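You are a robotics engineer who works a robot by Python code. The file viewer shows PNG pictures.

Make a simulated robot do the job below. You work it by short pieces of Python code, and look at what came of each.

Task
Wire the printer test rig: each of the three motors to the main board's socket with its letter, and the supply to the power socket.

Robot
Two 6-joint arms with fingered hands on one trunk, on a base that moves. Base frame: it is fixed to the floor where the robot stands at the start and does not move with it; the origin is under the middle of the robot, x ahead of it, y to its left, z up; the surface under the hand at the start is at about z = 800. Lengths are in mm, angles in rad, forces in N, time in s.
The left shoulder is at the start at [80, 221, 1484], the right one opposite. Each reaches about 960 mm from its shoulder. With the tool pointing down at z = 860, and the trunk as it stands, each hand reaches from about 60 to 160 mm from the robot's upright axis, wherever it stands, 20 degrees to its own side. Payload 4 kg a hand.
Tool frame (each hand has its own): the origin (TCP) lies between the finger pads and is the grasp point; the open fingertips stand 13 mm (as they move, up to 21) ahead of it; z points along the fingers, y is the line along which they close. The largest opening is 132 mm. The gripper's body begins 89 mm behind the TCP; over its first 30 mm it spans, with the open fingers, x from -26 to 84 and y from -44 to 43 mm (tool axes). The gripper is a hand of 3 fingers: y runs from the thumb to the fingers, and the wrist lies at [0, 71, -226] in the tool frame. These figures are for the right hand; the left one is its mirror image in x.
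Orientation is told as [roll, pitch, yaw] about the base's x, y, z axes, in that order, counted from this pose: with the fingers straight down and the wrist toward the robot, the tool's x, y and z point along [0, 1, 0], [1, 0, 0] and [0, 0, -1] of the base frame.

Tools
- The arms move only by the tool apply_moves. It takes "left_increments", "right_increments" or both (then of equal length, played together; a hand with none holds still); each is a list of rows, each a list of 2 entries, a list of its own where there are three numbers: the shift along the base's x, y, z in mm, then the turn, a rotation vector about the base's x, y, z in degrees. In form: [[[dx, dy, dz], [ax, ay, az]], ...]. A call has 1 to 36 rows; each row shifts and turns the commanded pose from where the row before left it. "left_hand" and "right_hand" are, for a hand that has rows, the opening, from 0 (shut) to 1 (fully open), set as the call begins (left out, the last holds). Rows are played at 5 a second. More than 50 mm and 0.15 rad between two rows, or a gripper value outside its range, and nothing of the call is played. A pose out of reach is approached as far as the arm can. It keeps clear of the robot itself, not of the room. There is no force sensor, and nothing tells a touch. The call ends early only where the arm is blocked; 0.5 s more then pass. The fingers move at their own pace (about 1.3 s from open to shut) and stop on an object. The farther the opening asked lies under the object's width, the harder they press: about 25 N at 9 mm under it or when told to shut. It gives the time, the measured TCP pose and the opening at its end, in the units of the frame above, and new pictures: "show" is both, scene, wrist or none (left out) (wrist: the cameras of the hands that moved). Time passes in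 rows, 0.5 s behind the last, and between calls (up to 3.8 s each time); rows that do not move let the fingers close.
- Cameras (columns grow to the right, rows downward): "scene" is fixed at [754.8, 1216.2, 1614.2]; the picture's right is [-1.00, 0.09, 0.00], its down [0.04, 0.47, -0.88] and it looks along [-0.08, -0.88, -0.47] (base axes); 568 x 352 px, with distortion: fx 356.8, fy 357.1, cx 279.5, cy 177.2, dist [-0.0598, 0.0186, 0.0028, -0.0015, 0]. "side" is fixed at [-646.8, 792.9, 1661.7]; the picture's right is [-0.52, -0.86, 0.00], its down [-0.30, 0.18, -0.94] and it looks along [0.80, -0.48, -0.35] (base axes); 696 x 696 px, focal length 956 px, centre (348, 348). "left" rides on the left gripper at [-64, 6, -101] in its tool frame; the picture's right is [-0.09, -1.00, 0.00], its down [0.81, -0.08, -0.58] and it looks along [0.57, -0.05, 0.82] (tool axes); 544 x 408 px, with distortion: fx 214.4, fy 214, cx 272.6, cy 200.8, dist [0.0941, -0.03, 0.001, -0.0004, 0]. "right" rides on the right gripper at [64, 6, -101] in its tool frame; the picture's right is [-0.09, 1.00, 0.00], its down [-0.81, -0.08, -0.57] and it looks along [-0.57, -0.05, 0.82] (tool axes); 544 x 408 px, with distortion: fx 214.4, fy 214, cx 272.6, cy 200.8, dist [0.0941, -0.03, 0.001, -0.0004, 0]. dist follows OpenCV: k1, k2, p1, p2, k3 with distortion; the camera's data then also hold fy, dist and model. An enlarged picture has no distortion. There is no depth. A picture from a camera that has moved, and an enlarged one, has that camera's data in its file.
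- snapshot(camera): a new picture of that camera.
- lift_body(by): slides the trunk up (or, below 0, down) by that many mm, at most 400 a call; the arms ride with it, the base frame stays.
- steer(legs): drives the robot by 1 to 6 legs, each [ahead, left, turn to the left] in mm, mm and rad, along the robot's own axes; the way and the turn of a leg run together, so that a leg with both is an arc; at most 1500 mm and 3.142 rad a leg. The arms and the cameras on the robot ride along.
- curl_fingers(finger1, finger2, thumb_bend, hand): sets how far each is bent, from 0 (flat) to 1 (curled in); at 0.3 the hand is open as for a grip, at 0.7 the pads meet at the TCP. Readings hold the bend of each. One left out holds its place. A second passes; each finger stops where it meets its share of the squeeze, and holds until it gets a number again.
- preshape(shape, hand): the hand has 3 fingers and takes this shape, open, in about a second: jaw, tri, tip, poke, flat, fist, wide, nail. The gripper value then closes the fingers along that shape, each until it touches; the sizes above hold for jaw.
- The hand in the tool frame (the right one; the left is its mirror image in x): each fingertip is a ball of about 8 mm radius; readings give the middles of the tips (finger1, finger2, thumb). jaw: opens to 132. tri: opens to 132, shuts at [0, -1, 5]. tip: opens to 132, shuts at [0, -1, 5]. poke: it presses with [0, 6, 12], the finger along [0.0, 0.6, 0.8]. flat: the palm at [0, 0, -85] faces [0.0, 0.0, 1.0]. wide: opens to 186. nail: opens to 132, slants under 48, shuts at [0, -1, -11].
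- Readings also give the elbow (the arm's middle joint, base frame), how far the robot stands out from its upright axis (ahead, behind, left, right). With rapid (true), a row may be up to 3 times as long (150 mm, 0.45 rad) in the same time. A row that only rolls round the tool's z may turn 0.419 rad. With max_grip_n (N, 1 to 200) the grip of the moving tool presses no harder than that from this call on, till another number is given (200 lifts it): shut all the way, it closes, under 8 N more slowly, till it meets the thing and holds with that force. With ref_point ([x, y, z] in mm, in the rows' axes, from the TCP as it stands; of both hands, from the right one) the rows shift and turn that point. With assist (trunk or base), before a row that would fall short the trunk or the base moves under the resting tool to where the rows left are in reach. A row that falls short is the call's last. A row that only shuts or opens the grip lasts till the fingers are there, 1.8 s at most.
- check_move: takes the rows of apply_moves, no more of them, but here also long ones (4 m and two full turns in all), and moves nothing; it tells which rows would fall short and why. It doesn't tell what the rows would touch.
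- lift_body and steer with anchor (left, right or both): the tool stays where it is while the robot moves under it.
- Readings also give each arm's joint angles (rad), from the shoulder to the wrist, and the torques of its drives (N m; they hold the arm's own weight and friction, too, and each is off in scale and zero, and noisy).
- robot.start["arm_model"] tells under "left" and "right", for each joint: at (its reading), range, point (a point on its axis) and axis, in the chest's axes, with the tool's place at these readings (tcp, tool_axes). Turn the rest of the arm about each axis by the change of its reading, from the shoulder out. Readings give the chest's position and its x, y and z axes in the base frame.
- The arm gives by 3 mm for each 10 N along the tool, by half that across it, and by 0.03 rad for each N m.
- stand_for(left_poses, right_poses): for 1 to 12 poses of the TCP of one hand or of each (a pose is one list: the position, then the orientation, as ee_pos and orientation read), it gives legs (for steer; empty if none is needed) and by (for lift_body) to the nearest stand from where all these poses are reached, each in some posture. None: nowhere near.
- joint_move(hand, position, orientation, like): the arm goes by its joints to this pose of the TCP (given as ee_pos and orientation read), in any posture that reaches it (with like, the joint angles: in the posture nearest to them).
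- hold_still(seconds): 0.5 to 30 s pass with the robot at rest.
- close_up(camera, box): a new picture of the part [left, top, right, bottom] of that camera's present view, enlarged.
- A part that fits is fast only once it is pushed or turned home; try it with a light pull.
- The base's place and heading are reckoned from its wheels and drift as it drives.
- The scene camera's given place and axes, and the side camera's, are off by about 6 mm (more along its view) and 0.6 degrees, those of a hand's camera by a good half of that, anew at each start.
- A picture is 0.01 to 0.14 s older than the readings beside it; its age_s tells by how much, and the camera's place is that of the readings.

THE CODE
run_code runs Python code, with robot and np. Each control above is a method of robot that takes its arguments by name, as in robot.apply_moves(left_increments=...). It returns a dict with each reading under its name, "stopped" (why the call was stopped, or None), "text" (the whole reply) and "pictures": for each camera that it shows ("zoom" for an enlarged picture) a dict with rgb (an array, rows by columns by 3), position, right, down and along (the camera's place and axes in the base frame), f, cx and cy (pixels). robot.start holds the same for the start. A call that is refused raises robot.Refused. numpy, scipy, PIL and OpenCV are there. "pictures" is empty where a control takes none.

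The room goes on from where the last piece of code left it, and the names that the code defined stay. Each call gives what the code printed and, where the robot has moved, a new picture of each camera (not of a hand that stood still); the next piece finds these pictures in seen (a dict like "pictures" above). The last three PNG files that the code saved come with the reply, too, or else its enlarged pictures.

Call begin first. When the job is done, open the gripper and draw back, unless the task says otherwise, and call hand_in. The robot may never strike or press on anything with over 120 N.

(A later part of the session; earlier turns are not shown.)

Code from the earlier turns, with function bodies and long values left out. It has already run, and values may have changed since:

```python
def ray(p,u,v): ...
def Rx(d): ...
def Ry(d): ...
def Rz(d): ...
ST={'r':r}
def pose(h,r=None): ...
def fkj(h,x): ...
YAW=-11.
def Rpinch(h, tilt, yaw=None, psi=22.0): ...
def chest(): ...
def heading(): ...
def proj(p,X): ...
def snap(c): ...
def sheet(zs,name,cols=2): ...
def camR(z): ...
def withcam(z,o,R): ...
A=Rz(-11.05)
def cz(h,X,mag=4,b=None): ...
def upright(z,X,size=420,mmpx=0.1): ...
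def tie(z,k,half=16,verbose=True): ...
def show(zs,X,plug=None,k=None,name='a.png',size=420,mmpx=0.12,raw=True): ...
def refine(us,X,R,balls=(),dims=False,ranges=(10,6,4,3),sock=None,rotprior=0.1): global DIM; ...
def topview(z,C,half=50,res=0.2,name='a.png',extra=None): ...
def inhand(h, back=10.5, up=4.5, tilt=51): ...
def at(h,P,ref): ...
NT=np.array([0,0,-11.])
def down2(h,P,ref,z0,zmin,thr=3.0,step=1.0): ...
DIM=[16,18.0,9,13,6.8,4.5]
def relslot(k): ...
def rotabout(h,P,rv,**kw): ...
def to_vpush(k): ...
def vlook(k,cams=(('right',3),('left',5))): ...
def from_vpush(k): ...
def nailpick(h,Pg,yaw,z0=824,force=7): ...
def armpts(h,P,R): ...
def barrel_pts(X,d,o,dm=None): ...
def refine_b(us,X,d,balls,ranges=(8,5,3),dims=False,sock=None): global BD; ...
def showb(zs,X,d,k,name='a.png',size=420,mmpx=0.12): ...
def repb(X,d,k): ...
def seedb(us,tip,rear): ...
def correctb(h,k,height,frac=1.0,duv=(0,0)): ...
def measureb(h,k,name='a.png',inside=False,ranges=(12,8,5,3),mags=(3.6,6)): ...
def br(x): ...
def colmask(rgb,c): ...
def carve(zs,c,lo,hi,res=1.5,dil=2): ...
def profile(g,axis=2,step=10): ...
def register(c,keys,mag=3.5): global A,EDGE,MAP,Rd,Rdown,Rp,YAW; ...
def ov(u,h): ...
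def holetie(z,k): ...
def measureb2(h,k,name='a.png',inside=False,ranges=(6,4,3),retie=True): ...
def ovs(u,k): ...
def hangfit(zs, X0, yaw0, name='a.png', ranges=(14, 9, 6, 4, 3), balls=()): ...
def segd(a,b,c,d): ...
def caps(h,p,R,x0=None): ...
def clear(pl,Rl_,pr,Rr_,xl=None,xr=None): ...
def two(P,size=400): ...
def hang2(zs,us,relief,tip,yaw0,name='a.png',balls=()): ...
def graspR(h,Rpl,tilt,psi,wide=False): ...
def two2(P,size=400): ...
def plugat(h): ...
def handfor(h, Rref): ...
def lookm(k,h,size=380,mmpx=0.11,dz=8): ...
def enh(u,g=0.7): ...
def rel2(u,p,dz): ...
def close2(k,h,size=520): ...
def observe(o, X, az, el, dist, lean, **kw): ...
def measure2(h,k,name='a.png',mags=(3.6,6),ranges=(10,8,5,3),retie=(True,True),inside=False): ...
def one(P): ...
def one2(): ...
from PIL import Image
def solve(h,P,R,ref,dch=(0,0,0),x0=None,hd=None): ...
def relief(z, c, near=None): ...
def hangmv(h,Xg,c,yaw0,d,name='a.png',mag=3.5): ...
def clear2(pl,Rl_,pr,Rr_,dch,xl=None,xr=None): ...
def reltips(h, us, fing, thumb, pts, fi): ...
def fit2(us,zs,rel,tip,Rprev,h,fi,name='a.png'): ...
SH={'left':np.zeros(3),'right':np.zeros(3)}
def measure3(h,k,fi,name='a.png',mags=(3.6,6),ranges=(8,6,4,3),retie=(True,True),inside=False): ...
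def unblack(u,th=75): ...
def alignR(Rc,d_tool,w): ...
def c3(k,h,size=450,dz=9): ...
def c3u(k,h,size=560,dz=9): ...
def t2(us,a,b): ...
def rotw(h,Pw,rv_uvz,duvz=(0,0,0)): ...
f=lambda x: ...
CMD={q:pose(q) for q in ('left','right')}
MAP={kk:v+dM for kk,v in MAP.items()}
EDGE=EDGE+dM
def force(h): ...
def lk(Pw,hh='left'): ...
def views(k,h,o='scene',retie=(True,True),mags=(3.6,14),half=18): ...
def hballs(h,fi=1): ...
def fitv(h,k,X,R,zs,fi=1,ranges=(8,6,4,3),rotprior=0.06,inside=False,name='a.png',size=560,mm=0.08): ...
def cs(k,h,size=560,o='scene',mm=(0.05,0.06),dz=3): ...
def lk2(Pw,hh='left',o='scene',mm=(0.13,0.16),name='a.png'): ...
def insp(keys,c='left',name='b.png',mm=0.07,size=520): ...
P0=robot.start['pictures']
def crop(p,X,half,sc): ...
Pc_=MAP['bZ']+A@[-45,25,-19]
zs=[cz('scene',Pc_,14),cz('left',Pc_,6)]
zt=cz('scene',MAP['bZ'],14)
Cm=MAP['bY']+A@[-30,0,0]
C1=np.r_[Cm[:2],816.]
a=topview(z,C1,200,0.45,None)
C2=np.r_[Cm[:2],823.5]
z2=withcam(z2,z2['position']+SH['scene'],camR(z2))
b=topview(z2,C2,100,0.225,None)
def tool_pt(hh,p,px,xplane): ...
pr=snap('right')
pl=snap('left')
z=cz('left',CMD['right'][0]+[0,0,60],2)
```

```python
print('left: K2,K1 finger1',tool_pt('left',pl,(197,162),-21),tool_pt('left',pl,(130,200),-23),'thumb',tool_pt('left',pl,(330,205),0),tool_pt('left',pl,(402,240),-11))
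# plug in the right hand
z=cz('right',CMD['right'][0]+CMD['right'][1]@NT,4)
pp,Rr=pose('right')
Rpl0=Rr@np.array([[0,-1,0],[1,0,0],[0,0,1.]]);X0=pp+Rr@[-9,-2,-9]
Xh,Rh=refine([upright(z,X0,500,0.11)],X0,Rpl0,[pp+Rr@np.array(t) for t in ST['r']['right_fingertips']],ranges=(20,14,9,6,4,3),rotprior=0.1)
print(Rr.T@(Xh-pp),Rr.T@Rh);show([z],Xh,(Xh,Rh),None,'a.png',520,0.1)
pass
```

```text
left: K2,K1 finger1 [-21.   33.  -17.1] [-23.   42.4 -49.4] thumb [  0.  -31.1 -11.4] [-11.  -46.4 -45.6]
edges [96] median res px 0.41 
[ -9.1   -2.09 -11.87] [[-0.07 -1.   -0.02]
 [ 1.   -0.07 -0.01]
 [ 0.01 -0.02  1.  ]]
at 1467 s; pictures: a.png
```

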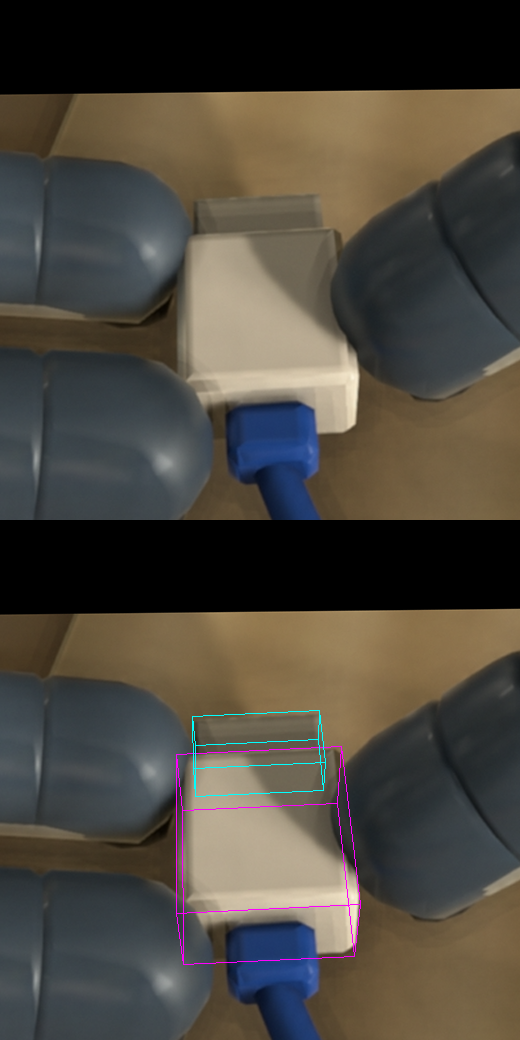

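```python
HA=(np.array([-9.1,-2.1,-10.5]),Rr.T@Rh)
def relB(lean=32,hp=14.5):
    RB=alignR(Rpinch('left',-lean,YAW+90-4,30),np.array([0,-9.5,3.8])-np.array([12,10,4.5]),A[:,1])
    Rpl=np.c_[-A[:,0],[0,0,-1.],-A[:,1]]
    Rrel=RB.T@Rpl;return np.array([6,0.3,4.2])+Rrel[:,1]*hp,Rrel
def dig(x,pts,rs=(8.3,9.5,11.5)): return [(np.array([x,*a],float),np.array([x,*b],float),r) for a,b,r in zip(pts[:-1],pts[1:],rs)]
def handsegs(hh,kind):
    s=1 if hh=='right' else -1;D={}
    if kind=='nail':
        D['f1']=dig(12*s,[(12,-11),(33,-23),(51,-54),(25,-100)]);D['f2']=dig(-12*s,[(12,-11),(33,-23),(51,-54),(25,-100)]);D['th']=dig(0,[(-16,-12),(-36,-31),(-62,-52),(-35,-100)])
    else:
        e=kind[1]
        D['f1']=dig(12*s,{0.55:[(33,6),(42,-17),(47,-50),(25,-100)],0.3:[(74,5),(72,-20),(62,-55),(25,-100)],0:[(104,-12),(92,-35),(70,-62),(25,-100)]}[kind[0]])
        D['f2']=dig(-12*s,[(10+e,4.5),(25+e*.8,-16),(37+e*.4,-48),(25,-100)]);D['th']=dig(0,[(-9.5-e,3.8),(-26-e*.8,-12),(-44-e*.4,-45),(-35,-100)])
    V=lambda *v:np.array([s*v[0],v[1],v[2]],float)
    D['palm']=[(V(0,-15,-120),V(0,15,-120),36)];D['neck']=[(V(0,15,-140),V(0,55,-205),40)];D['wrist']=[(V(0,71,-226),V(0,71,-226),52)]
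    D['cam']=[(V(30,0,-130),V(72,6,-110),17)];D['box']=[(V(-42,10,-125),V(-42,0,-105),12)]
    return D
def world(hh,p,R,kind,x=None,dch=(0,0,0)):
    W={n:[(p+R@a,p+R@b,r) for a,b,r in v] for n,v in handsegs(hh,kind).items()}
    if x is not None:
        J=fkj(hh,x)[3]@Rz(heading()).T+chest()+np.array(dch,float);W['fore']=[(J[2],J[4],45)];W['upper']=[(J[1],J[2],58)]
    return W
def mind(W1,W2,n=3):
    o=[(round(min(segd(a,b,c,d)-r-q for a,b,r in v for c,d,q in w),1),i,j) for i,v in W1.items() for j,w in W2.items()];return sorted(o)[:n]
def poly(pts,r): return [(np.array(a,float),np.array(b,float),r) for a,b in zip(pts[:-1],pts[1:])]
def obst():
    M=MAP;O={}
    O['red']=poly([M['bX'],M['bX']+[0,0,42],M['bX']+A@[12,60,100],M['bX']+A@[25,110,165],M['mX']+A@[-8,-20,150],M['mX']+A@[0,0,60],M['mX']],6)
    O['green']=poly([M['bY'],M['bY']+A@[0,0,120],M['bY']+A@[12,40,190],M['bY']+A@[30,90,165],M['mY']+A@[0,-10,70],M['mY']],6)
    for kk in ('mX','mY','mZ'):O[kk]=[(M[kk]+A@[41,0,0],M[kk]+A@[41,0,8],28),(M[kk]+[0,0,-8],M[kk]+[0,0,-8],14)]
    O['sockets']=[(M['bP']+[0,0,-8],M['bZ']+[0,0,-6],12)];O['barrel']=[(M['bP'],M['bP']+[0,0,45],6)]
    return O
def floorcl(W):
    return sorted((round(min(min((P[2]-r-(813.3 if A[:,0]@(P-EDGE)>-r else 800 if P[0]>570-r else 0)) for P in (a,(a+b)/2,b)) for a,b,r in v),1),n) for n,v in W.items())[0]
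def Rplug(phi,th,rho): return Rz(phi)@Ry(th)@Rx(rho)@np.c_[[0,-1.,0],[1,0,0],[0,0,1.]]@np.diag([-1,1,-1.])
def evalpass(Xp,Rpl,lean=32,dch=(0,0,0),kindB=(0.55,5),verbose=False):
    hb,Rb=relB(lean);RB=Rpl@Rb.T;pB=Xp-RB@hb;RA=Rpl@HA[1].T;pA=Xp-RA@HA[0];z3=np.zeros(3)
    xa=solve('right',pA,RA,z3,dch,np.array([-.8,.6,1.3,-.6,-1.6,-1.3]));xb=None
    for x0 in ([0.2,0,2,-.3,-.8,-2.2],[0.3,0,2,.5,-.8,-2.8],[0,0,2,-1.2,-.8,-1],[0.3,0,2,1.2,-.8,2.5],[0.3,0,2,-1.5,.6,-1.2]):
        xb=solve('left',pB,RB,z3,dch,np.array(x0))
        if xb is not None:break
    if xa is None or xb is None:return None if not verbose else (xa,xb)
    WA,WB=world('right',pA,RA,'nail',xa,dch),world('left',pB,RB,kindB,xb,dch);O=obst()
    return dict(hh=mind(WA,WB),oa=mind(WA,O,1)[0],ob=mind(WB,O,1)[0],fa=floorcl(WA),fb=floorcl(WB),xa=xa.round(2).tolist(),xb=xb.round(2).tolist())
print(Rplug(0,0,0),np.linalg.det(Rplug(0,0,0)))
for ln in (25,32):
  for kb in ((0.55,0),(0.55,5),(0.3,9)):print(ln,kb,evalpass(np.array([740,300,890.]),Rplug(0,30,0),ln,kindB=kb,verbose=True))
```

```text
[[ 0.  1.  0.]
 [ 1.  0.  0.]
 [ 0.  0. -1.]] 1.0
25 (0.55, 0) (None, array([ 0.28, -0.21,  1.97, -1.5 ,  0.95, -1.73]))
25 (0.55, 5) (None, array([ 0.28, -0.21,  1.97, -1.5 ,  0.95, -1.73]))
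25 (0.3, 9) (None, array([ 0.28, -0.21,  1.97, -1.5 ,  0.95, -1.73]))
32 (0.55, 0) (None, array([ 0.34, -0.16,  1.89, -1.42,  1.1 , -1.71]))
32 (0.55, 5) (None, array([ 0.34, -0.16,  1.89, -1.42,  1.1 , -1.71]))
32 (0.3, 9) (None, array([ 0.34, -0.16,  1.89, -1.42,  1.1 , -1.71]))
at 1467 s; pictures: none, as the robot has not moved
```

```python
import time
def evalpass(Xp,Rpl,lean=32,dch=(0,0,0),kindB=(0.55,5),flip=False,quick=False):
    hb,Rb=relB(lean);RB=Rpl@(Ry(180) if flip else np.eye(3))@Rb.T;pB=Xp-RB@hb;RA=Rpl@HA[1].T;pA=Xp-RA@HA[0];z3=np.zeros(3)
    WA,WB=world('right',pA,RA,'nail'),world('left',pB,RB,kindB)
    if floorcl(WA)[0]<3 or floorcl(WB)[0]<3:return None
    xb=solve('left',pB,RB,z3,dch,np.array([0,0.2,1.8,-.4,-1,-1.8]))
    if xb is None or xb[4]>-0.3 or xb[5]>0.5:return None
    xa=None
    for j6 in (-1.5,0.5,2.2):
        xa=solve('right',pA,RA,z3,dch,np.array([-.7,.6,1.3,-.3,-1.2,j6]))
        if xa is not None and xa[4]<-0.25:break
    if xa is None or xa[4]>-0.25:return None
    WA,WB=world('right',pA,RA,'nail',xa,dch),world('left',pB,RB,kindB,xb,dch);O=obst()
    return dict(hh=mind(WA,WB,2),oa=mind(WA,O,1)[0],ob=mind(WB,O,1)[0],fa=floorcl(WA),fb=floorcl(WB),xa=xa.round(2).tolist(),xb=xb.round(2).tolist())
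t_=time.time();res=[]
# parametrise by B's pose: plug tilted from the insertion pose
def Rp2(yaw,au,av): return Rz(yaw)@Rx(au)@Ry(av)@np.c_[[-1.,0,0],[0,0,-1.],[0,-1.,0]]
for flip in (False,True):
  for yaw in (-60,-30,0,30,60,90):
    for au in ((0,25,50,75) if not flip else (0,-25,-50)):
      for av in (-20,0,25):
        Rpl=Rp2(yaw,au,av)@(Ry(180) if flip else np.eye(3))
        e=evalpass(np.array([730,290,890.]),Rpl,30,(0,0,60),(0,5) if flip else (0.55,5),flip)
        if e: res.append((flip,yaw,au,av,e));print(flip,yaw,au,av,e)
        if time.time()-t_>100:break
print(time.time()-t_)
```

```text
p.float64(27.5), 'box', 'green'), 'fa': (np.float64(70.1), 'f2'), 'fb': (np.float64(38.6), 'wrist'), 'xa': [-0.76, 0.6, 1.19, -0.34, -1.3, -2.98], 'xb': [-0.62, 0.51, 0.73, -1.82, -1.84, -1.84]}
False 30 25 0 {'hh': [(np.float64(-36.8), 'fore', 'fore'), (np.float64(3.6), 'th', 'th')], 'oa': (np.float64(96.5), 'th', 'red'), 'ob': (np.float64(66.6), 'box', 'green'), 'fa': (np.float64(66.9), 'f2'), 'fb': (np.float64(58.1), 'f1'), 'xa': [-1.0, 0.76, 0.55, -1.27, -1.23, -2.77], 'xb': [-0.53, 0.29, 1.49, -1.38, -1.9, -1.54]}
False 30 50 -20 {'hh': [(np.float64(-2.4), 'fore', 'fore'), (np.float64(3.6), 'th', 'th')], 'oa': (np.float64(81.0), 'th', 'red'), 'ob': (np.float64(70.1), 'box', 'green'), 'fa': (np.float64(64.6), 'f2'), 'fb': (np.float64(46.5), 'f1'), 'xa': [-0.94, 0.62, 0.98, -1.04, -1.28, -2.57], 'xb': [-0.64, 0.25, 1.24, -1.8, -1.77, -1.51]}
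False 30 50 0 {'hh': [(np.float64(-46.6), 'fore', 'fore'), (np.float64(-19.9), 'fore', 'upper')], 'oa': (np.float64(94.1), 'th', 'red'), 'ob': (np.float64(31.0), 'box', 'green'), 'fa': (np.float64(67.6), 'f2'), 'fb': (np.float64(52.5), 'f1'), 'xa': [-0.91, 0.59, 1.08, -0.8, -1.21, -2.99], 'xb': [-0.58, 0.44, 1.07, -1.62, -1.93, -1.66]}
False 30 75 -20 {'hh': [(np.float64(3.6), 'th', 'th'), (np.float64(4.5), 'f1', 'f2')], 'oa': (np.float64(62.1), 'th', 'red'), 'ob': (np.float64(57.8), 'box', 'green'), 'fa': (np.float64(67.3), 'f2'), 'fb': (np.float64(10.1), 'wrist'), 'xa': [-0.81, 0.53, 1.27, -0.59, -1.26, -2.66], 'xb': [-0.65, 0.33, 0.94, -2.0, -1.74, -1.7]}
True -60 -25 0 {'hh': [(np.float64(2.8), 'th', 'f2'), (np.float64(4.2), 'f1', 'th')], 'oa': (np.float64(71.9), 'f1', 'red'), 'ob': (np.float64(81.3), 'th', 'red'), 'fa': (np.float64(66.9), 'f2'), 'fb': (np.float64(76.0), 'th'), 'xa': [-0.56, 0.1, 1.58, 0.95, -0.85, 0.75], 'xb': [0.2, 0.21, 1.73, 0.61, -1.38, -2.94]}
True -60 -25 25 {'hh': [(np.float64(2.8), 'th', 'f2'), (np.float64(4.2), 'f1', 'th')], 'oa': (np.float64(71.3), 'f1', 'red'), 'ob': (np.float64(33.0), 'palm', 'red'), 'fa': (np.float64(58.6), 'f2'), 'fb': (np.float64(73.8), 'th'), 'xa': [-0.57, 0.07, 1.54, 1.31, -0.61, 0.78], 'xb': [0.03, 0.39, 1.6, 0.28, -1.63, -3.0]}
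True -60 -50 -20 {'hh': [(np.float64(2.8), 'th', 'f2'), (np.float64(4.2), 'f1', 'th')], 'oa': (np.float64(63.5), 'f1', 'red'), 'ob': (np.float64(93.1), 'th', 'red'), 'fa': (np.float64(70.8), 'f2'), 'fb': (np.float64(50.7), 'cam'), 'xa': [-0.57, 0.34, 1.52, 0.61, -1.46, 1.02], 'xb': [0.34, 0.22, 1.49, 0.91, -1.35, -2.73]}
True -60 -50 0 {'hh': [(np.float64(2.8), 'th', 'f2'), (np.float64(4.2), 'f1', 'th')], 'oa': (np.float64(63.0), 'f1', 'red'), 'ob': (np.float64(70.2), 'palm', 'red'), 'fa': (np.float64(67.6), 'f2'), 'fb': (np.float64(66.0), 'th'), 'xa': [-0.56, 0.28, 1.56, 0.71, -1.25, 1.25], 'xb': [0.25, 0.4, 1.35, 0.74, -1.57, -2.81]}
True -60 -50 25 {'hh': [(np.float64(2.8), 'th', 'f2'), (np.float64(4.2), 'f1', 'th')], 'oa': (np.float64(67.6), 'f1', 'red'), 'ob': (np.float64(14.0), 'palm', 'red'), 'fa': (np.float64(63.9), 'f2'), 'fb': (np.float64(63.5), 'th'), 'xa': [-0.57, 0.21, 1.59, 0.76, -0.95, 1.55], 'xb': [0.11, 0.61, 1.09, 0.49, -1.74, -2.97]}
True -30 0 -20 {'hh': [(np.float64(2.8), 'th', 'f2'), (np.float64(4.2), 'f1', 'th')], 'oa': (np.float64(51.3), 'f2', 'red'), 'ob': (np.float64(106.8), 'th', 'red'), 'fa': (np.float64(33.1), 'box'), 'fb': (np.float64(40.6), 'f1'), 'xa': [-0.36, 0.25, 1.2, 1.35, -1.32, -0.41], 'xb': [-0.0, -0.27, 2.05, -0.13, -0.46, -2.25]}
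True -30 0 0 {'hh': [(np.float64(2.8), 'th', 'f2'), (np.float64(4.2), 'f1', 'th')], 'oa': (np.float64(48.7), 'f2', 'red'), 'ob': (np.float64(99.8), 'th', 'red'), 'fa': (np.float64(30.0), 'box'), 'fb': (np.float64(64.2), 'f1'), 'xa': [-0.35, 0.28, 1.08, 1.58, -1.39, -0.27], 'xb': [-0.09, -0.1, 2.08, -0.24, -0.98, -2.35]}
True -30 0 25 {'hh': [(np.float64(2.8), 'th', 'f2'), (np.float64(4.2), 'f1', 'th')], 'oa': (np.float64(45.1), 'f1', 'red'), 'ob': (np.float64(75.9), 'th', 'red'), 'fa': (np.float64(3.7), 'wrist'), 'fb': (np.float64(81.5), 'f2'), 'xa': [-0.35, 0.32, 0.93, 1.87, -1.44, -0.08], 'xb': [-0.18, 0.17, 1.91, -0.37, -1.46, -2.5]}
True -30 -25 -20 {'hh': [(np.float64(2.8), 'th', 'f2'), (np.float64(4.2), 'f1', 'th')], 'oa': (np.float64(50.2), 'f2', 'red'), 'ob': (np.float64(108.2), 'f2', 'red'), 'fa': (np.float64(67.2), 'th'), 'fb': (np.float64(75.9), 'th'), 'xa': [-0.41, 0.29, 1.39, 0.98, -1.51, 0.14], 'xb': [0.17, -0.18, 2.0, 0.33, -0.75, -2.34]}
True -30 -25 0 {'hh': [(np.float64(2.8), 'th', 'f2'), (np.float64(4.2), 'f1', 'th')], 'oa': (np.float64(47.6), 'f2', 'red'), 'ob': (np.float64(103.6), 'f2', 'red'), 'fa': (np.float64(66.9), 'f2'), 'fb': (np.float64(76.0), 'th'), 'xa': [-0.38, 0.29, 1.34, 1.2, -1.45, 0.33], 'xb': [0.13, 0.02, 1.96, 0.22, -1.2, -2.4]}
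True -30 -25 25 {'hh': [(np.float64(2.8), 'th', 'f2'), (np.float64(4.2), 'f1', 'th')], 'oa': (np.float64(44.2), 'f1', 'red'), 'ob': (np.float64(65.7), 'box', 'red'), 'fa': (np.float64(58.6), 'f2'), 'fb': (np.float64(73.8), 'th'), 'xa': [-0.37, 0.26, 1.3, 1.46, -1.32, 0.56], 'xb': [0.04, 0.29, 1.75, 0.08, -1.6, -2.52]}
True -30 -50 -20 {'hh': [(np.float64(2.8), 'th', 'f2'), (np.float64(4.2), 'f1', 'th')], 'oa': (np.float64(47.4), 'f2', 'red'), 'ob': (np.float64(108.0), 'f2', 'red'), 'fa': (np.float64(70.8), 'f2'), 'fb': (np.float64(64.0), 'cam'), 'xa': [-0.48, 0.47, 1.32, 0.74, -1.79, 0.51], 'xb': [0.3, -0.08, 1.85, 0.62, -0.99, -2.25]}
True -30 -50 0 {'hh': [(np.float64(2.8), 'th', 'f2'), (np.float64(4.2), 'f1', 'th')], 'oa': (np.float64(45.6), 'f1', 'red'), 'ob': (np.float64(103.5), 'f2', 'red'), 'fa': (np.float64(67.6), 'f2'), 'fb': (np.float64(66.0), 'th'), 'xa': [-0.45, 0.43, 1.33, 0.92, -1.66, 0.77], 'xb': [0.28, 0.13, 1.73, 0.57, -1.36, -2.36]}
True -30 -50 25 {'hh': [(np.float64(2.8), 'th', 'f2'), (np.float64(4.2), 'f1', 'th')], 'oa': (np.float64(42.8), 'f1', 'red'), 'ob': (np.float64(66.8), 'box', 'red'), 'fa': (np.float64(63.9), 'f2'), 'fb': (np.float64(63.5), 'th'), 'xa': [-0.43, 0.37, 1.37, 1.08, -1.44, 1.08], 'xb': [0.19, 0.4, 1.44, 0.46, -1.66, -2.52]}
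True 0 0 -20 {'hh': [(np.float64(2.8), 'th', 'f2'), (np.float64(4.2), 'f1', 'th')], 'oa': (np.float64(-8.6), 'neck', 'green'), 'ob': (np.float64(100.3), 'f2', 'red'), 'fa': (np.float64(33.1), 'box'), 'fb': (np.float64(40.6), 'f1'), 'xa': [-0.29, 0.77, 0.31, 1.18, -1.76, -0.91], 'xb': [-0.38, -0.22, 2.01, -1.14, -1.07, -1.23]}
True 0 -25 -20 {'hh': [(np.float64(2.8), 'th', 'f2'), (np.float64(4.2), 'f1', 'th')], 'oa': (np.float64(-8.3), 'neck', 'green'), 'ob': (np.float64(102.7), 'f2', 'red'), 'fa': (np.float64(67.2), 'th'), 'fb': (np.float64(75.9), 'th'), 'xa': [-0.35, 0.61, 0.89, 0.93, -1.89, -0.34], 'xb': [-0.19, -0.26, 2.07, -0.71, -0.93, -1.19]}
True 0 -25 0 {'hh': [(np.float64(2.8), 'th', 'f2'), (np.float64(4.2), 'f1', 'th')], 'oa': (np.float64(-16.3), 'neck', 'green'), 'ob': (np.float64(99.1), 'f2', 'red'), 'fa': (np.float64(66.9), 'f2'), 'fb': (np.float64(76.0), 'th'), 'xa': [-0.33, 0.65, 0.76, 1.13, -1.9, -0.09], 'xb': [-0.07, -0.08, 2.08, -0.34, -1.25, -1.7]}
True 0 -25 25 {'hh': [(np.float64(2.8), 'th', 'f2'), (np.float64(4.2), 'f1', 'th')], 'oa': (np.float64(-18.7), 'neck', 'green'), 'ob': (np.float64(88.2), 'box', 'red'), 'fa': (np.float64(58.6), 'f2'), 'fb': (np.float64(73.8), 'th'), 'xa': [-0.31, 0.66, 0.65, 1.38, -1.86, 0.24], 'xb': [-0.01, 0.2, 1.87, -0.17, -1.66, -2.02]}
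True 0 -50 0 {'hh': [(np.float64(2.8), 'th', 'f2'), (np.float64(4.2), 'f1', 'th')], 'oa': (np.float64(-12.1), 'wrist', 'green'), 'ob': (np.float64(103.3), 'f2', 'red'), 'fa': (np.float64(67.6), 'f2'), 'fb': (np.float64(66.0), 'th'), 'xa': [-0.42, 0.69, 0.9, 0.85, -1.98, 0.28], 'xb': [0.17, -0.1, 1.99, 0.17, -1.16, -1.75]}
True 0 -50 25 {'hh': [(np.float64(2.8), 'th', 'f2'), (np.float64(4.2), 'f1', 'th')], 'oa': (np.float64(-9.5), 'wrist', 'green'), 'ob': (np.float64(98.3), 'f2', 'red'), 'fa': (np.float64(63.9), 'f2'), 'fb': (np.float64(63.5), 'th'), 'xa': [-0.39, 0.65, 0.91, 1.09, -1.86, 0.67], 'xb': [0.21, 0.18, 1.75, 0.32, -1.56, -2.04]}
3.569939613342285
at 1467 s; pictures: none, as the robot has not moved
```

```python
import inspect
import dis
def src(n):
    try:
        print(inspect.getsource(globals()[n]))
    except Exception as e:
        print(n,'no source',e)
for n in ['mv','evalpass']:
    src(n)
s=snap('scene'); sd=snap('side'); r_=snap('right'); l_=snap('left')
print(type(s), s.keys() if hasattr(s,'keys') else '')
```

```text
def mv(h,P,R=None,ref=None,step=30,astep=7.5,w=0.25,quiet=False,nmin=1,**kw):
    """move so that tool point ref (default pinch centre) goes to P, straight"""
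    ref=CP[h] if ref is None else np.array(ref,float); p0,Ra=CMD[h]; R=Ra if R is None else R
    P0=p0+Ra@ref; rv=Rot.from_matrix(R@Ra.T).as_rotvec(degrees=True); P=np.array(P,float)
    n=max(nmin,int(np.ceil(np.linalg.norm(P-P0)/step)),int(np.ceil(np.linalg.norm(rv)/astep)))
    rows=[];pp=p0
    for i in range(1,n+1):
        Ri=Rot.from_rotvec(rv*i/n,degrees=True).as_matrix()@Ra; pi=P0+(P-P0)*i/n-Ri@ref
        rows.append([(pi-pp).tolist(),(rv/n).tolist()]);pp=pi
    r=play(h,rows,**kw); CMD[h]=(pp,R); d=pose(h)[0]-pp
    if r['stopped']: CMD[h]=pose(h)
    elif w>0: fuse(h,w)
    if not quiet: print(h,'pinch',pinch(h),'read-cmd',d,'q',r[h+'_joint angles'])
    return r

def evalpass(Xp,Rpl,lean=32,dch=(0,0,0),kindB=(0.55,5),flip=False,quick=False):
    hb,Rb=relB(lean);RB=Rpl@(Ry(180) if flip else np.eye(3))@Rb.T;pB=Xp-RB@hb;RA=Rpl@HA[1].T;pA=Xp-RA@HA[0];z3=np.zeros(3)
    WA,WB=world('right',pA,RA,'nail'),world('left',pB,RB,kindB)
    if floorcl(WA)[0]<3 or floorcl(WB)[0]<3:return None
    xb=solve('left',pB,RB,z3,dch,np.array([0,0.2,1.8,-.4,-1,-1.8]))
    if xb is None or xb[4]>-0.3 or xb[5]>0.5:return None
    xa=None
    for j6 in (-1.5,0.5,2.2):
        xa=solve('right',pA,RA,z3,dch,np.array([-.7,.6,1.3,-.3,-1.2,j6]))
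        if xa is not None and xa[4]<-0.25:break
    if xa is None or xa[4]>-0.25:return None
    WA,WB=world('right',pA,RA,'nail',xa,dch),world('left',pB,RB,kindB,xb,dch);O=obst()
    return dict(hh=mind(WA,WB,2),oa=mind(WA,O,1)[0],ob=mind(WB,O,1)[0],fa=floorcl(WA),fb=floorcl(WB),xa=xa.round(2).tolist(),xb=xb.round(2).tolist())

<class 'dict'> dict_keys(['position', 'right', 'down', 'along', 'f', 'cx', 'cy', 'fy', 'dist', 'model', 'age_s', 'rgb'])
at 1467 s; pictures: none, as the robot has not moved
```

```python
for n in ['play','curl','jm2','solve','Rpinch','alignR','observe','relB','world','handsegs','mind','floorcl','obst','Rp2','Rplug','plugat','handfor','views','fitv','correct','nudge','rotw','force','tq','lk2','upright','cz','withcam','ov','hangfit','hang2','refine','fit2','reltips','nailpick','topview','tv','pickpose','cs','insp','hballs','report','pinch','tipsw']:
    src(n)
from PIL import Image
Image.fromarray(s['rgb']).resize((1136,704)).save('a.png'); Image.fromarray(sd['rgb']).save('b.png'); Image.fromarray(l_['rgb']).resize((1088,816)).save('c.png')
```

```text
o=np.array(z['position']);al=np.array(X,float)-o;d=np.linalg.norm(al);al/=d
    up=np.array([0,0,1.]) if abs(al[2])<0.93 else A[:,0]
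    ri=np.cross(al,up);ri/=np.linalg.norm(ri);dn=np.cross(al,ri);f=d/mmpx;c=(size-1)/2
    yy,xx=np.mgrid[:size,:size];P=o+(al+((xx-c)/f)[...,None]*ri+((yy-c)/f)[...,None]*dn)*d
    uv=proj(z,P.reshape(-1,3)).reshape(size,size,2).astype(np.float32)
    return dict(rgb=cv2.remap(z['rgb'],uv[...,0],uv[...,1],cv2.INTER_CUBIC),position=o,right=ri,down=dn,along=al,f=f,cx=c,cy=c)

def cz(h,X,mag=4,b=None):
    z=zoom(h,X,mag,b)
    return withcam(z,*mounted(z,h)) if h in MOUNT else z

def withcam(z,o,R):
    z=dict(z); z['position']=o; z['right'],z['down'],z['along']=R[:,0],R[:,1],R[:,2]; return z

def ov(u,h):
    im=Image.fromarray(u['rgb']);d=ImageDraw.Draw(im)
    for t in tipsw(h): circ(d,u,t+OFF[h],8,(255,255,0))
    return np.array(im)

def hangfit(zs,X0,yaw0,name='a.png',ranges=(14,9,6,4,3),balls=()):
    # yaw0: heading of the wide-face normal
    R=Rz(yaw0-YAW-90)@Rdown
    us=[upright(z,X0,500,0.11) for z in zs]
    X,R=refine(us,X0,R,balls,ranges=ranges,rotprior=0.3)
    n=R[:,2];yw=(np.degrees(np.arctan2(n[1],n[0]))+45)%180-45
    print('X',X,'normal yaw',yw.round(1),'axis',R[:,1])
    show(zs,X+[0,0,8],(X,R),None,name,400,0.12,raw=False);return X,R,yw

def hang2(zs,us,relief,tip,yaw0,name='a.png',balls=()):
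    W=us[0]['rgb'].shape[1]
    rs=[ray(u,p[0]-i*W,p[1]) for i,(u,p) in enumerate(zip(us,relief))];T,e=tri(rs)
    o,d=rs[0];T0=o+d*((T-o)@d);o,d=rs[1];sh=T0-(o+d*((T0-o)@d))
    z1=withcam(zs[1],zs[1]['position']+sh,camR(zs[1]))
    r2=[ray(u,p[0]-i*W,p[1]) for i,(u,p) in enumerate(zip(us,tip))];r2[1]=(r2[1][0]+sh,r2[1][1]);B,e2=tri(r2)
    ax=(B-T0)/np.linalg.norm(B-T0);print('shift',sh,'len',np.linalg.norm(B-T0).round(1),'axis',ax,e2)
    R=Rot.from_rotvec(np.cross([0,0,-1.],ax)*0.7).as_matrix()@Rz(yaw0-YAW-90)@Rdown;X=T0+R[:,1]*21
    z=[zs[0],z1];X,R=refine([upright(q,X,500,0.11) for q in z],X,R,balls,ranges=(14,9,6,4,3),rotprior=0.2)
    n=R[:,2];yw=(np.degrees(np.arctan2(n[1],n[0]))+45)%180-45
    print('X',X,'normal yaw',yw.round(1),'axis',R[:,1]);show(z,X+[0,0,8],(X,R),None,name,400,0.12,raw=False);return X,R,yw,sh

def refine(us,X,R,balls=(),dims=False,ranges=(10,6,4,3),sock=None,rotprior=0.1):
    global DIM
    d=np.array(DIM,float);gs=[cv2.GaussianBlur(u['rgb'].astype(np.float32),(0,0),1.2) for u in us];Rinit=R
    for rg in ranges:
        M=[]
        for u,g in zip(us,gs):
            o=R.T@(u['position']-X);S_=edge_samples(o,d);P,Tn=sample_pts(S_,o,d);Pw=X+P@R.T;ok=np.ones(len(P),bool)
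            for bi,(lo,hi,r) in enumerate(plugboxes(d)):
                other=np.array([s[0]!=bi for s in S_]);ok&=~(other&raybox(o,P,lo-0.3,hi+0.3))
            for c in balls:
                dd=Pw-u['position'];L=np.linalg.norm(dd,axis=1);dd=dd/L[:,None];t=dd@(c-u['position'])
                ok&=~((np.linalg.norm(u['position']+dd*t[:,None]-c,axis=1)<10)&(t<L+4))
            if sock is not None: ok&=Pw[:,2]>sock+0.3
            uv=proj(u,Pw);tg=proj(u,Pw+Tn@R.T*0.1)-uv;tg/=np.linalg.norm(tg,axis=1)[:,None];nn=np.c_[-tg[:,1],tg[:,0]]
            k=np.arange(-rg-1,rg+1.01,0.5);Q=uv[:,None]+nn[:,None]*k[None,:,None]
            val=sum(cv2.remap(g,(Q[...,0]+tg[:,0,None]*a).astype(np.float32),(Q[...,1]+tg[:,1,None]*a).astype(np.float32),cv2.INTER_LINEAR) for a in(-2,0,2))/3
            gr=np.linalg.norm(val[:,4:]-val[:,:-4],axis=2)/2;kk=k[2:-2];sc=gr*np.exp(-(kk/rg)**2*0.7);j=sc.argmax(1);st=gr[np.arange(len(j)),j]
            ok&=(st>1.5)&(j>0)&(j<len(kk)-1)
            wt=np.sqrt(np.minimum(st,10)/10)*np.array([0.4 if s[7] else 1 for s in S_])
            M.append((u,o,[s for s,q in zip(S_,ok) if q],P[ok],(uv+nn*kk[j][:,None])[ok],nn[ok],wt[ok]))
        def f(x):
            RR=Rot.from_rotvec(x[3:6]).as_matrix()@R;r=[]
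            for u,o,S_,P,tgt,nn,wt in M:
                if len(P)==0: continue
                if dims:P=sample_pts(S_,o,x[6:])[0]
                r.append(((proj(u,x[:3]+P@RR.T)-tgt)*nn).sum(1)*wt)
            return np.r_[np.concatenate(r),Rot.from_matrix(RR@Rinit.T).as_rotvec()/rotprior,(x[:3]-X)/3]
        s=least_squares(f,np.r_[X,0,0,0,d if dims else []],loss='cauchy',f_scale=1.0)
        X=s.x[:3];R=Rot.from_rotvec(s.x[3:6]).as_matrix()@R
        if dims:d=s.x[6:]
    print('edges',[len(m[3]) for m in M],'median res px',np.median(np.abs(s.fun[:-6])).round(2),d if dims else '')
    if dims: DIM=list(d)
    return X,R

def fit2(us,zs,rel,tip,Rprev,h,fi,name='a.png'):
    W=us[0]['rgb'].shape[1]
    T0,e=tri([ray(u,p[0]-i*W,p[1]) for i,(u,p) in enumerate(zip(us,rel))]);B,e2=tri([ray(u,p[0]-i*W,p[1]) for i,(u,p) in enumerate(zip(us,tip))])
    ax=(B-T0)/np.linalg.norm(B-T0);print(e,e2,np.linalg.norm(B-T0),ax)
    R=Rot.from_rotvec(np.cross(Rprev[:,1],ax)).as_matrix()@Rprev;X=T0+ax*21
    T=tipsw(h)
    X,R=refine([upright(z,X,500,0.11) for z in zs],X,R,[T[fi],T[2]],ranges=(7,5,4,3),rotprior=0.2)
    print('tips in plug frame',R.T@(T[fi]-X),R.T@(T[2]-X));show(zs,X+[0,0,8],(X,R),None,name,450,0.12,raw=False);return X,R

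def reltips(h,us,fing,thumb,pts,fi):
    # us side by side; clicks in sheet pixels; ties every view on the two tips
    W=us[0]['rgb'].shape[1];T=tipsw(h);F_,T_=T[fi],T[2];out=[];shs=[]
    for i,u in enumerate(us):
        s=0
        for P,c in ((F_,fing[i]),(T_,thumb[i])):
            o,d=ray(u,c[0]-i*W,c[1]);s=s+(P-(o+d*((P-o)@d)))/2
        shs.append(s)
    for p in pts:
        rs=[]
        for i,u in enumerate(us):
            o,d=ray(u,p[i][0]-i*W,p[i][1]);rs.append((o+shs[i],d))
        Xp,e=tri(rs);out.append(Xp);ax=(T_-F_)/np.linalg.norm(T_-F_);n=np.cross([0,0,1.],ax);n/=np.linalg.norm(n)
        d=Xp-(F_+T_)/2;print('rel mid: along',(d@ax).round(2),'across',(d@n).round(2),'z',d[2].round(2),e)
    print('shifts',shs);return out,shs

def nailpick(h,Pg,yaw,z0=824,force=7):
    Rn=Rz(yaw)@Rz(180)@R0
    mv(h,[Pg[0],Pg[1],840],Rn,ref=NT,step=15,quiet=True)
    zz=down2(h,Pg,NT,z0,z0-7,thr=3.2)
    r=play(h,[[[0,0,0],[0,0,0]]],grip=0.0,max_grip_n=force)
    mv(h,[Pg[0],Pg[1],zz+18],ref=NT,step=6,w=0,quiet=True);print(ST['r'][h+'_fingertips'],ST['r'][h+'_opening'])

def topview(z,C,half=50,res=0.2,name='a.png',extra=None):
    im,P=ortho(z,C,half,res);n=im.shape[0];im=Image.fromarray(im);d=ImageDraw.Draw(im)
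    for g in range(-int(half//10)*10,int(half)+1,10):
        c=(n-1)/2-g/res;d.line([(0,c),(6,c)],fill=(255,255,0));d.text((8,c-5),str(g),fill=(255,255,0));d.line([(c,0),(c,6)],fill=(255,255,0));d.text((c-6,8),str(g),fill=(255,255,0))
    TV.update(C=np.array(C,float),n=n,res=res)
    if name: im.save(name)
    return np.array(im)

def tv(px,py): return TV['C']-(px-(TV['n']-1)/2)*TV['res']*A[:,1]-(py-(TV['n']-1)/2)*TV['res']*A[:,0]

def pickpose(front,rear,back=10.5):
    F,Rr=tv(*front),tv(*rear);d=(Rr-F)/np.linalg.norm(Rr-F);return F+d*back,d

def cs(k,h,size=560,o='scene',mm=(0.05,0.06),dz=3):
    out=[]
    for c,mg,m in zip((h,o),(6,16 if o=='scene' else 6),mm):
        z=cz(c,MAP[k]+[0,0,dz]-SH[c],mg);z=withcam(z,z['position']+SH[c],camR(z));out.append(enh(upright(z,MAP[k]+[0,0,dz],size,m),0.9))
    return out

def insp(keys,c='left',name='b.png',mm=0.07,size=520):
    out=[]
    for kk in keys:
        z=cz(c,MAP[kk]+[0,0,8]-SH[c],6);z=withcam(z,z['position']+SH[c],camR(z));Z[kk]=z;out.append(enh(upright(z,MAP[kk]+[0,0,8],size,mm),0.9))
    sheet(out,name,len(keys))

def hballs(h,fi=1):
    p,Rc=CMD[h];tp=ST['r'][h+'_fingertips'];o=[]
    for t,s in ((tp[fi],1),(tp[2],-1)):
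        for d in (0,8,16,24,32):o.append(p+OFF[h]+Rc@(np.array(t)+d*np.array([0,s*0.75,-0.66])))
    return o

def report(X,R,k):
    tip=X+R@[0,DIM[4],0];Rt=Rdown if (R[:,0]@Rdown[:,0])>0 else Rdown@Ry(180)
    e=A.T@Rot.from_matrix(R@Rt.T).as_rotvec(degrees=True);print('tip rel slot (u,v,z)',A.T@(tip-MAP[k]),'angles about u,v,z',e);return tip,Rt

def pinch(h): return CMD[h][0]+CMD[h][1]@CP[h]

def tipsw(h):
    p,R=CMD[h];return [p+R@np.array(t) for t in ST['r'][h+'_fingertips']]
at 1467 s; pictures: a.png, b.png, c.png
```

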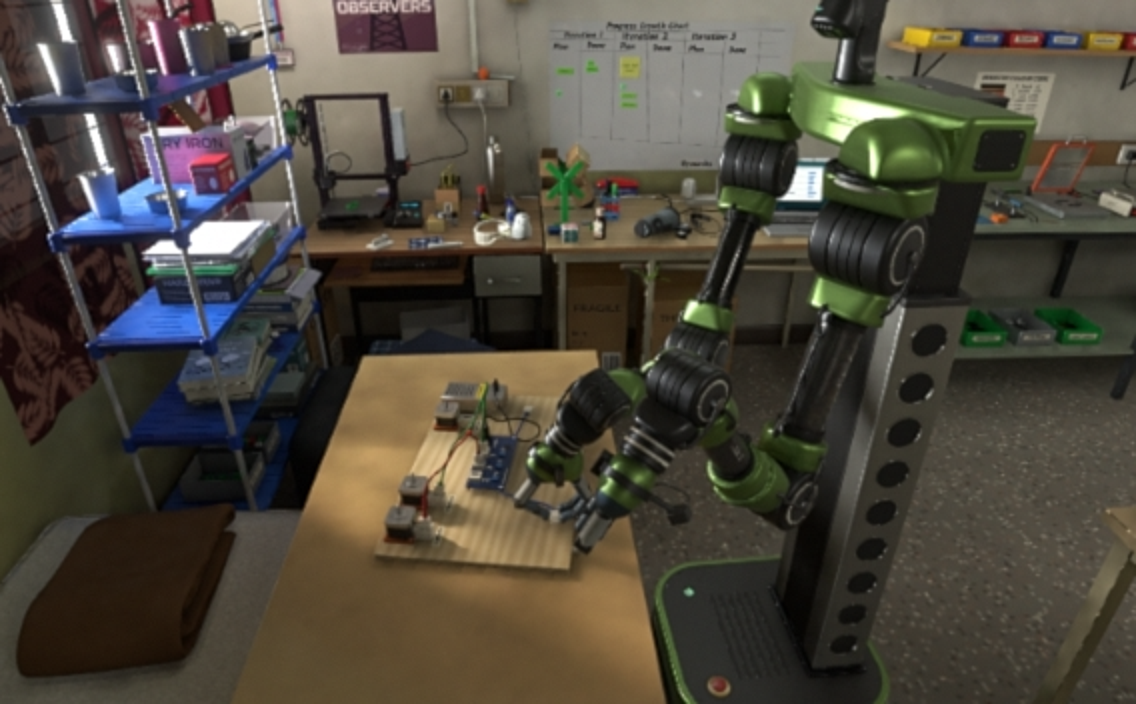

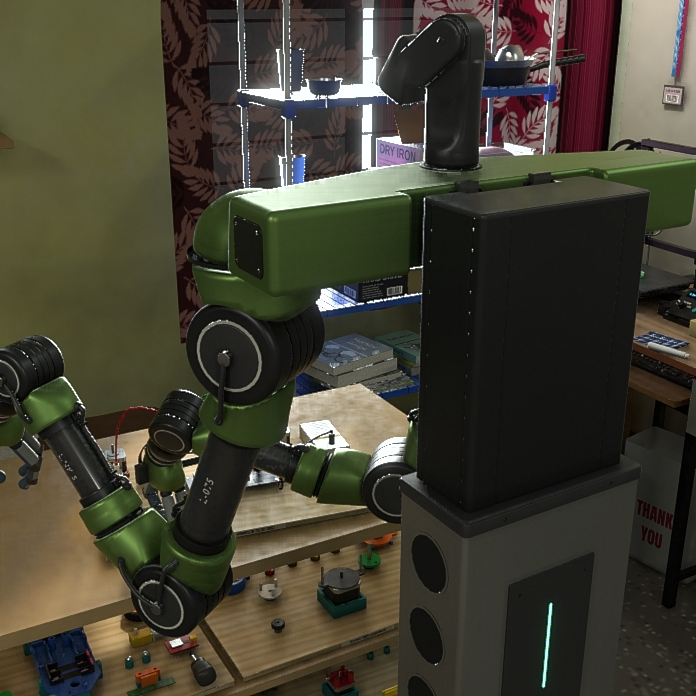

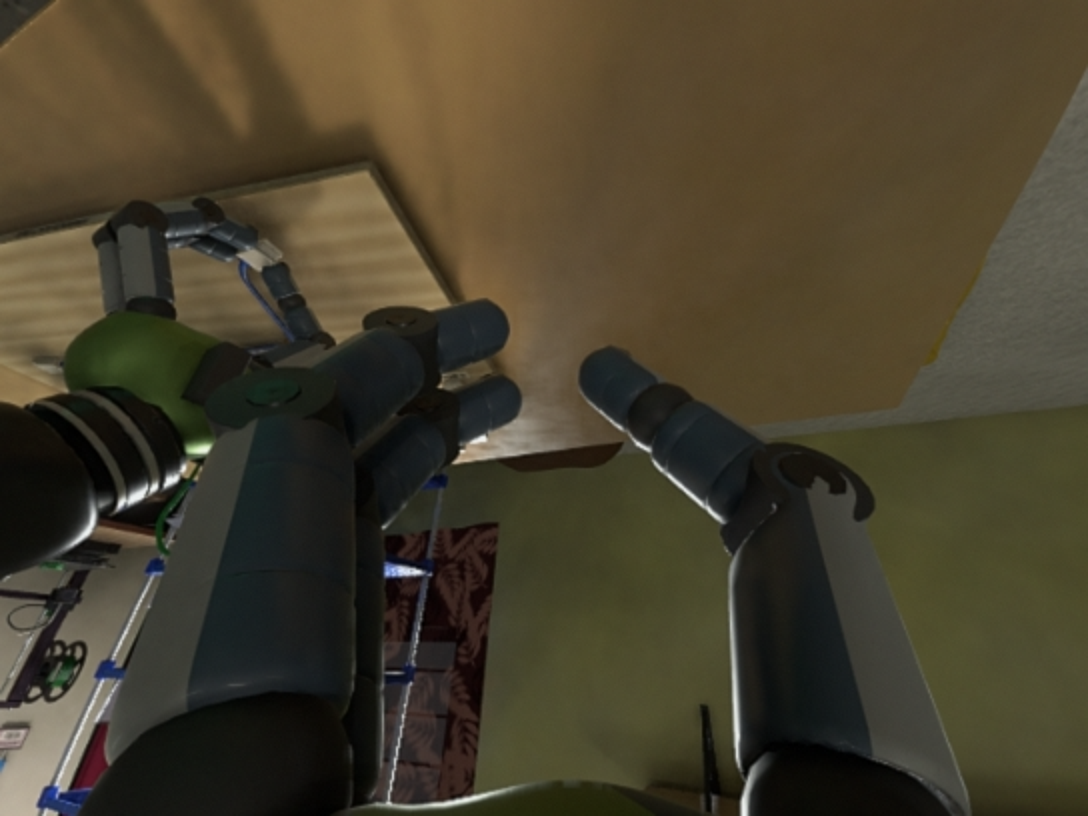

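```python
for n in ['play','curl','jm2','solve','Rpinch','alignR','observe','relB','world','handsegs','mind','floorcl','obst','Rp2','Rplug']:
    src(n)
z=cz('scene',np.array([770,130,830.]),5)
Image.fromarray(z['rgb']).save('a.png'); print(z['rgb'].shape)
Image.fromarray(r_['rgb']).resize((1088,816)).save('b.png')
```

```text
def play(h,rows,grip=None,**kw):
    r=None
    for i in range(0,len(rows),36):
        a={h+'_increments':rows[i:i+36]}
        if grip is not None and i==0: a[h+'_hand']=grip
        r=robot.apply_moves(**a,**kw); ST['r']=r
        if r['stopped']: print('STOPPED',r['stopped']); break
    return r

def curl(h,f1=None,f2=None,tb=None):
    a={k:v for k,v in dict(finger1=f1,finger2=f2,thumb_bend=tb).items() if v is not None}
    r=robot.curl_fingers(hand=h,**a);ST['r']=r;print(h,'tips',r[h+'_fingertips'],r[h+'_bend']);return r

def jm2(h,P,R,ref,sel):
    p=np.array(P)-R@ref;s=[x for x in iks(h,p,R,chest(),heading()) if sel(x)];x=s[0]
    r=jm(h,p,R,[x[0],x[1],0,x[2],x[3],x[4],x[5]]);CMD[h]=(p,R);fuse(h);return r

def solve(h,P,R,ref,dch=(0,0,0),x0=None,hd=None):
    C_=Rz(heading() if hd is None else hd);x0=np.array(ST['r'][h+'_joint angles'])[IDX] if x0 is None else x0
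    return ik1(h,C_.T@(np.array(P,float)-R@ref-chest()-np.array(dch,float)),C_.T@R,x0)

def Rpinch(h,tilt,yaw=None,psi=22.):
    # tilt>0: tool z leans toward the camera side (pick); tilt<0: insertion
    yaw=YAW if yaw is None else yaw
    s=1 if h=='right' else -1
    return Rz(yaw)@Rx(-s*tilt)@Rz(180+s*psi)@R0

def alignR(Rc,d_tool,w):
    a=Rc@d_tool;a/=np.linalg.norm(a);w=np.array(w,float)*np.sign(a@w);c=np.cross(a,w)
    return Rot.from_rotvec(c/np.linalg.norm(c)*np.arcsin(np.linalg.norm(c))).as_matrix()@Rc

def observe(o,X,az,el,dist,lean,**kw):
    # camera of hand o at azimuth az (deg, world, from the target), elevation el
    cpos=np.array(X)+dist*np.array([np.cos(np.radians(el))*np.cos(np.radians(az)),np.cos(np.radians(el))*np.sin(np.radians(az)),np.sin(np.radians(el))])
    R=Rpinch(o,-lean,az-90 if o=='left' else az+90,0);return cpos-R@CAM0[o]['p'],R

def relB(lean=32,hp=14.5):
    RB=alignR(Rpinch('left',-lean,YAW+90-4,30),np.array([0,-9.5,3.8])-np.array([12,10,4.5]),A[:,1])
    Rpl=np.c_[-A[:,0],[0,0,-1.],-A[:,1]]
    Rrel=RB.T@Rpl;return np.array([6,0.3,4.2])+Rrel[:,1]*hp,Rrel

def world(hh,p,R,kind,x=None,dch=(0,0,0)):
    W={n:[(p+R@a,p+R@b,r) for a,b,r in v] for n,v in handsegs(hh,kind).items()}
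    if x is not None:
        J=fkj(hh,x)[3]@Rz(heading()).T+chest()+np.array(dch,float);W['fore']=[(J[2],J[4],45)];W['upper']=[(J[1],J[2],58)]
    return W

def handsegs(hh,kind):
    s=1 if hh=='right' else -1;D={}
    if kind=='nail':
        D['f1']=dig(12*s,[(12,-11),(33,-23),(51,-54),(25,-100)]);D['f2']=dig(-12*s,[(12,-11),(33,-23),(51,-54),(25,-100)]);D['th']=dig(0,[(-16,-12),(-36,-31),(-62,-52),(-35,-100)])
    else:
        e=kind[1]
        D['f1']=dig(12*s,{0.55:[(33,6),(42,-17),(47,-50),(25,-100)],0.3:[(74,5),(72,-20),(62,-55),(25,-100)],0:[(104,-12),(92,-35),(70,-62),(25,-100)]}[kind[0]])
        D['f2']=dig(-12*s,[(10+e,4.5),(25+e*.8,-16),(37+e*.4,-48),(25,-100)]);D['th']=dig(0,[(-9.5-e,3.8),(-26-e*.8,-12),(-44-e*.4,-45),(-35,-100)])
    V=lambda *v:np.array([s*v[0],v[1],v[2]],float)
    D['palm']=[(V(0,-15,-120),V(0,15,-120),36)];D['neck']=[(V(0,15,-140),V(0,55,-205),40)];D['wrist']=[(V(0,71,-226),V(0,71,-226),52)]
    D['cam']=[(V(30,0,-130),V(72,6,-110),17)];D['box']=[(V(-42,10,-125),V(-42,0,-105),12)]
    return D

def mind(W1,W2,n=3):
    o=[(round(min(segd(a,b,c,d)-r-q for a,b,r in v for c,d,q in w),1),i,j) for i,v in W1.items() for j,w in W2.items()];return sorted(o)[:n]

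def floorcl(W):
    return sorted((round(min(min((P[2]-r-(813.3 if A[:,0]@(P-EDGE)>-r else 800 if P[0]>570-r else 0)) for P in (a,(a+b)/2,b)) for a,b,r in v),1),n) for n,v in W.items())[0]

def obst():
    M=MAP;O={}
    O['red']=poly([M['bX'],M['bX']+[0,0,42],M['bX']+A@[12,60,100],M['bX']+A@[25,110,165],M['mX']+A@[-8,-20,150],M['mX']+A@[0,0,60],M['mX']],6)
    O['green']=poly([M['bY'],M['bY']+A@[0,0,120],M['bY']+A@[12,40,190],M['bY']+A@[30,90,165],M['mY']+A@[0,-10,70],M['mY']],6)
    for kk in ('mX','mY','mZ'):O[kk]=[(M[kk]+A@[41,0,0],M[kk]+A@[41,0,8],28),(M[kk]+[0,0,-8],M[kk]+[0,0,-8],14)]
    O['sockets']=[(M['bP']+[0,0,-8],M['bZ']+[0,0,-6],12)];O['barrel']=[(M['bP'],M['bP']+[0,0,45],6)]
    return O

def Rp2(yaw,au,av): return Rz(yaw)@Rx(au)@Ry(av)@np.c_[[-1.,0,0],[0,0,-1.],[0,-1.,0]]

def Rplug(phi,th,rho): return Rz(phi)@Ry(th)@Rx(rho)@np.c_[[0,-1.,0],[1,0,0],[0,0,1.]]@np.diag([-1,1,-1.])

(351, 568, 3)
at 1467 s; pictures: a.png, b.png
```

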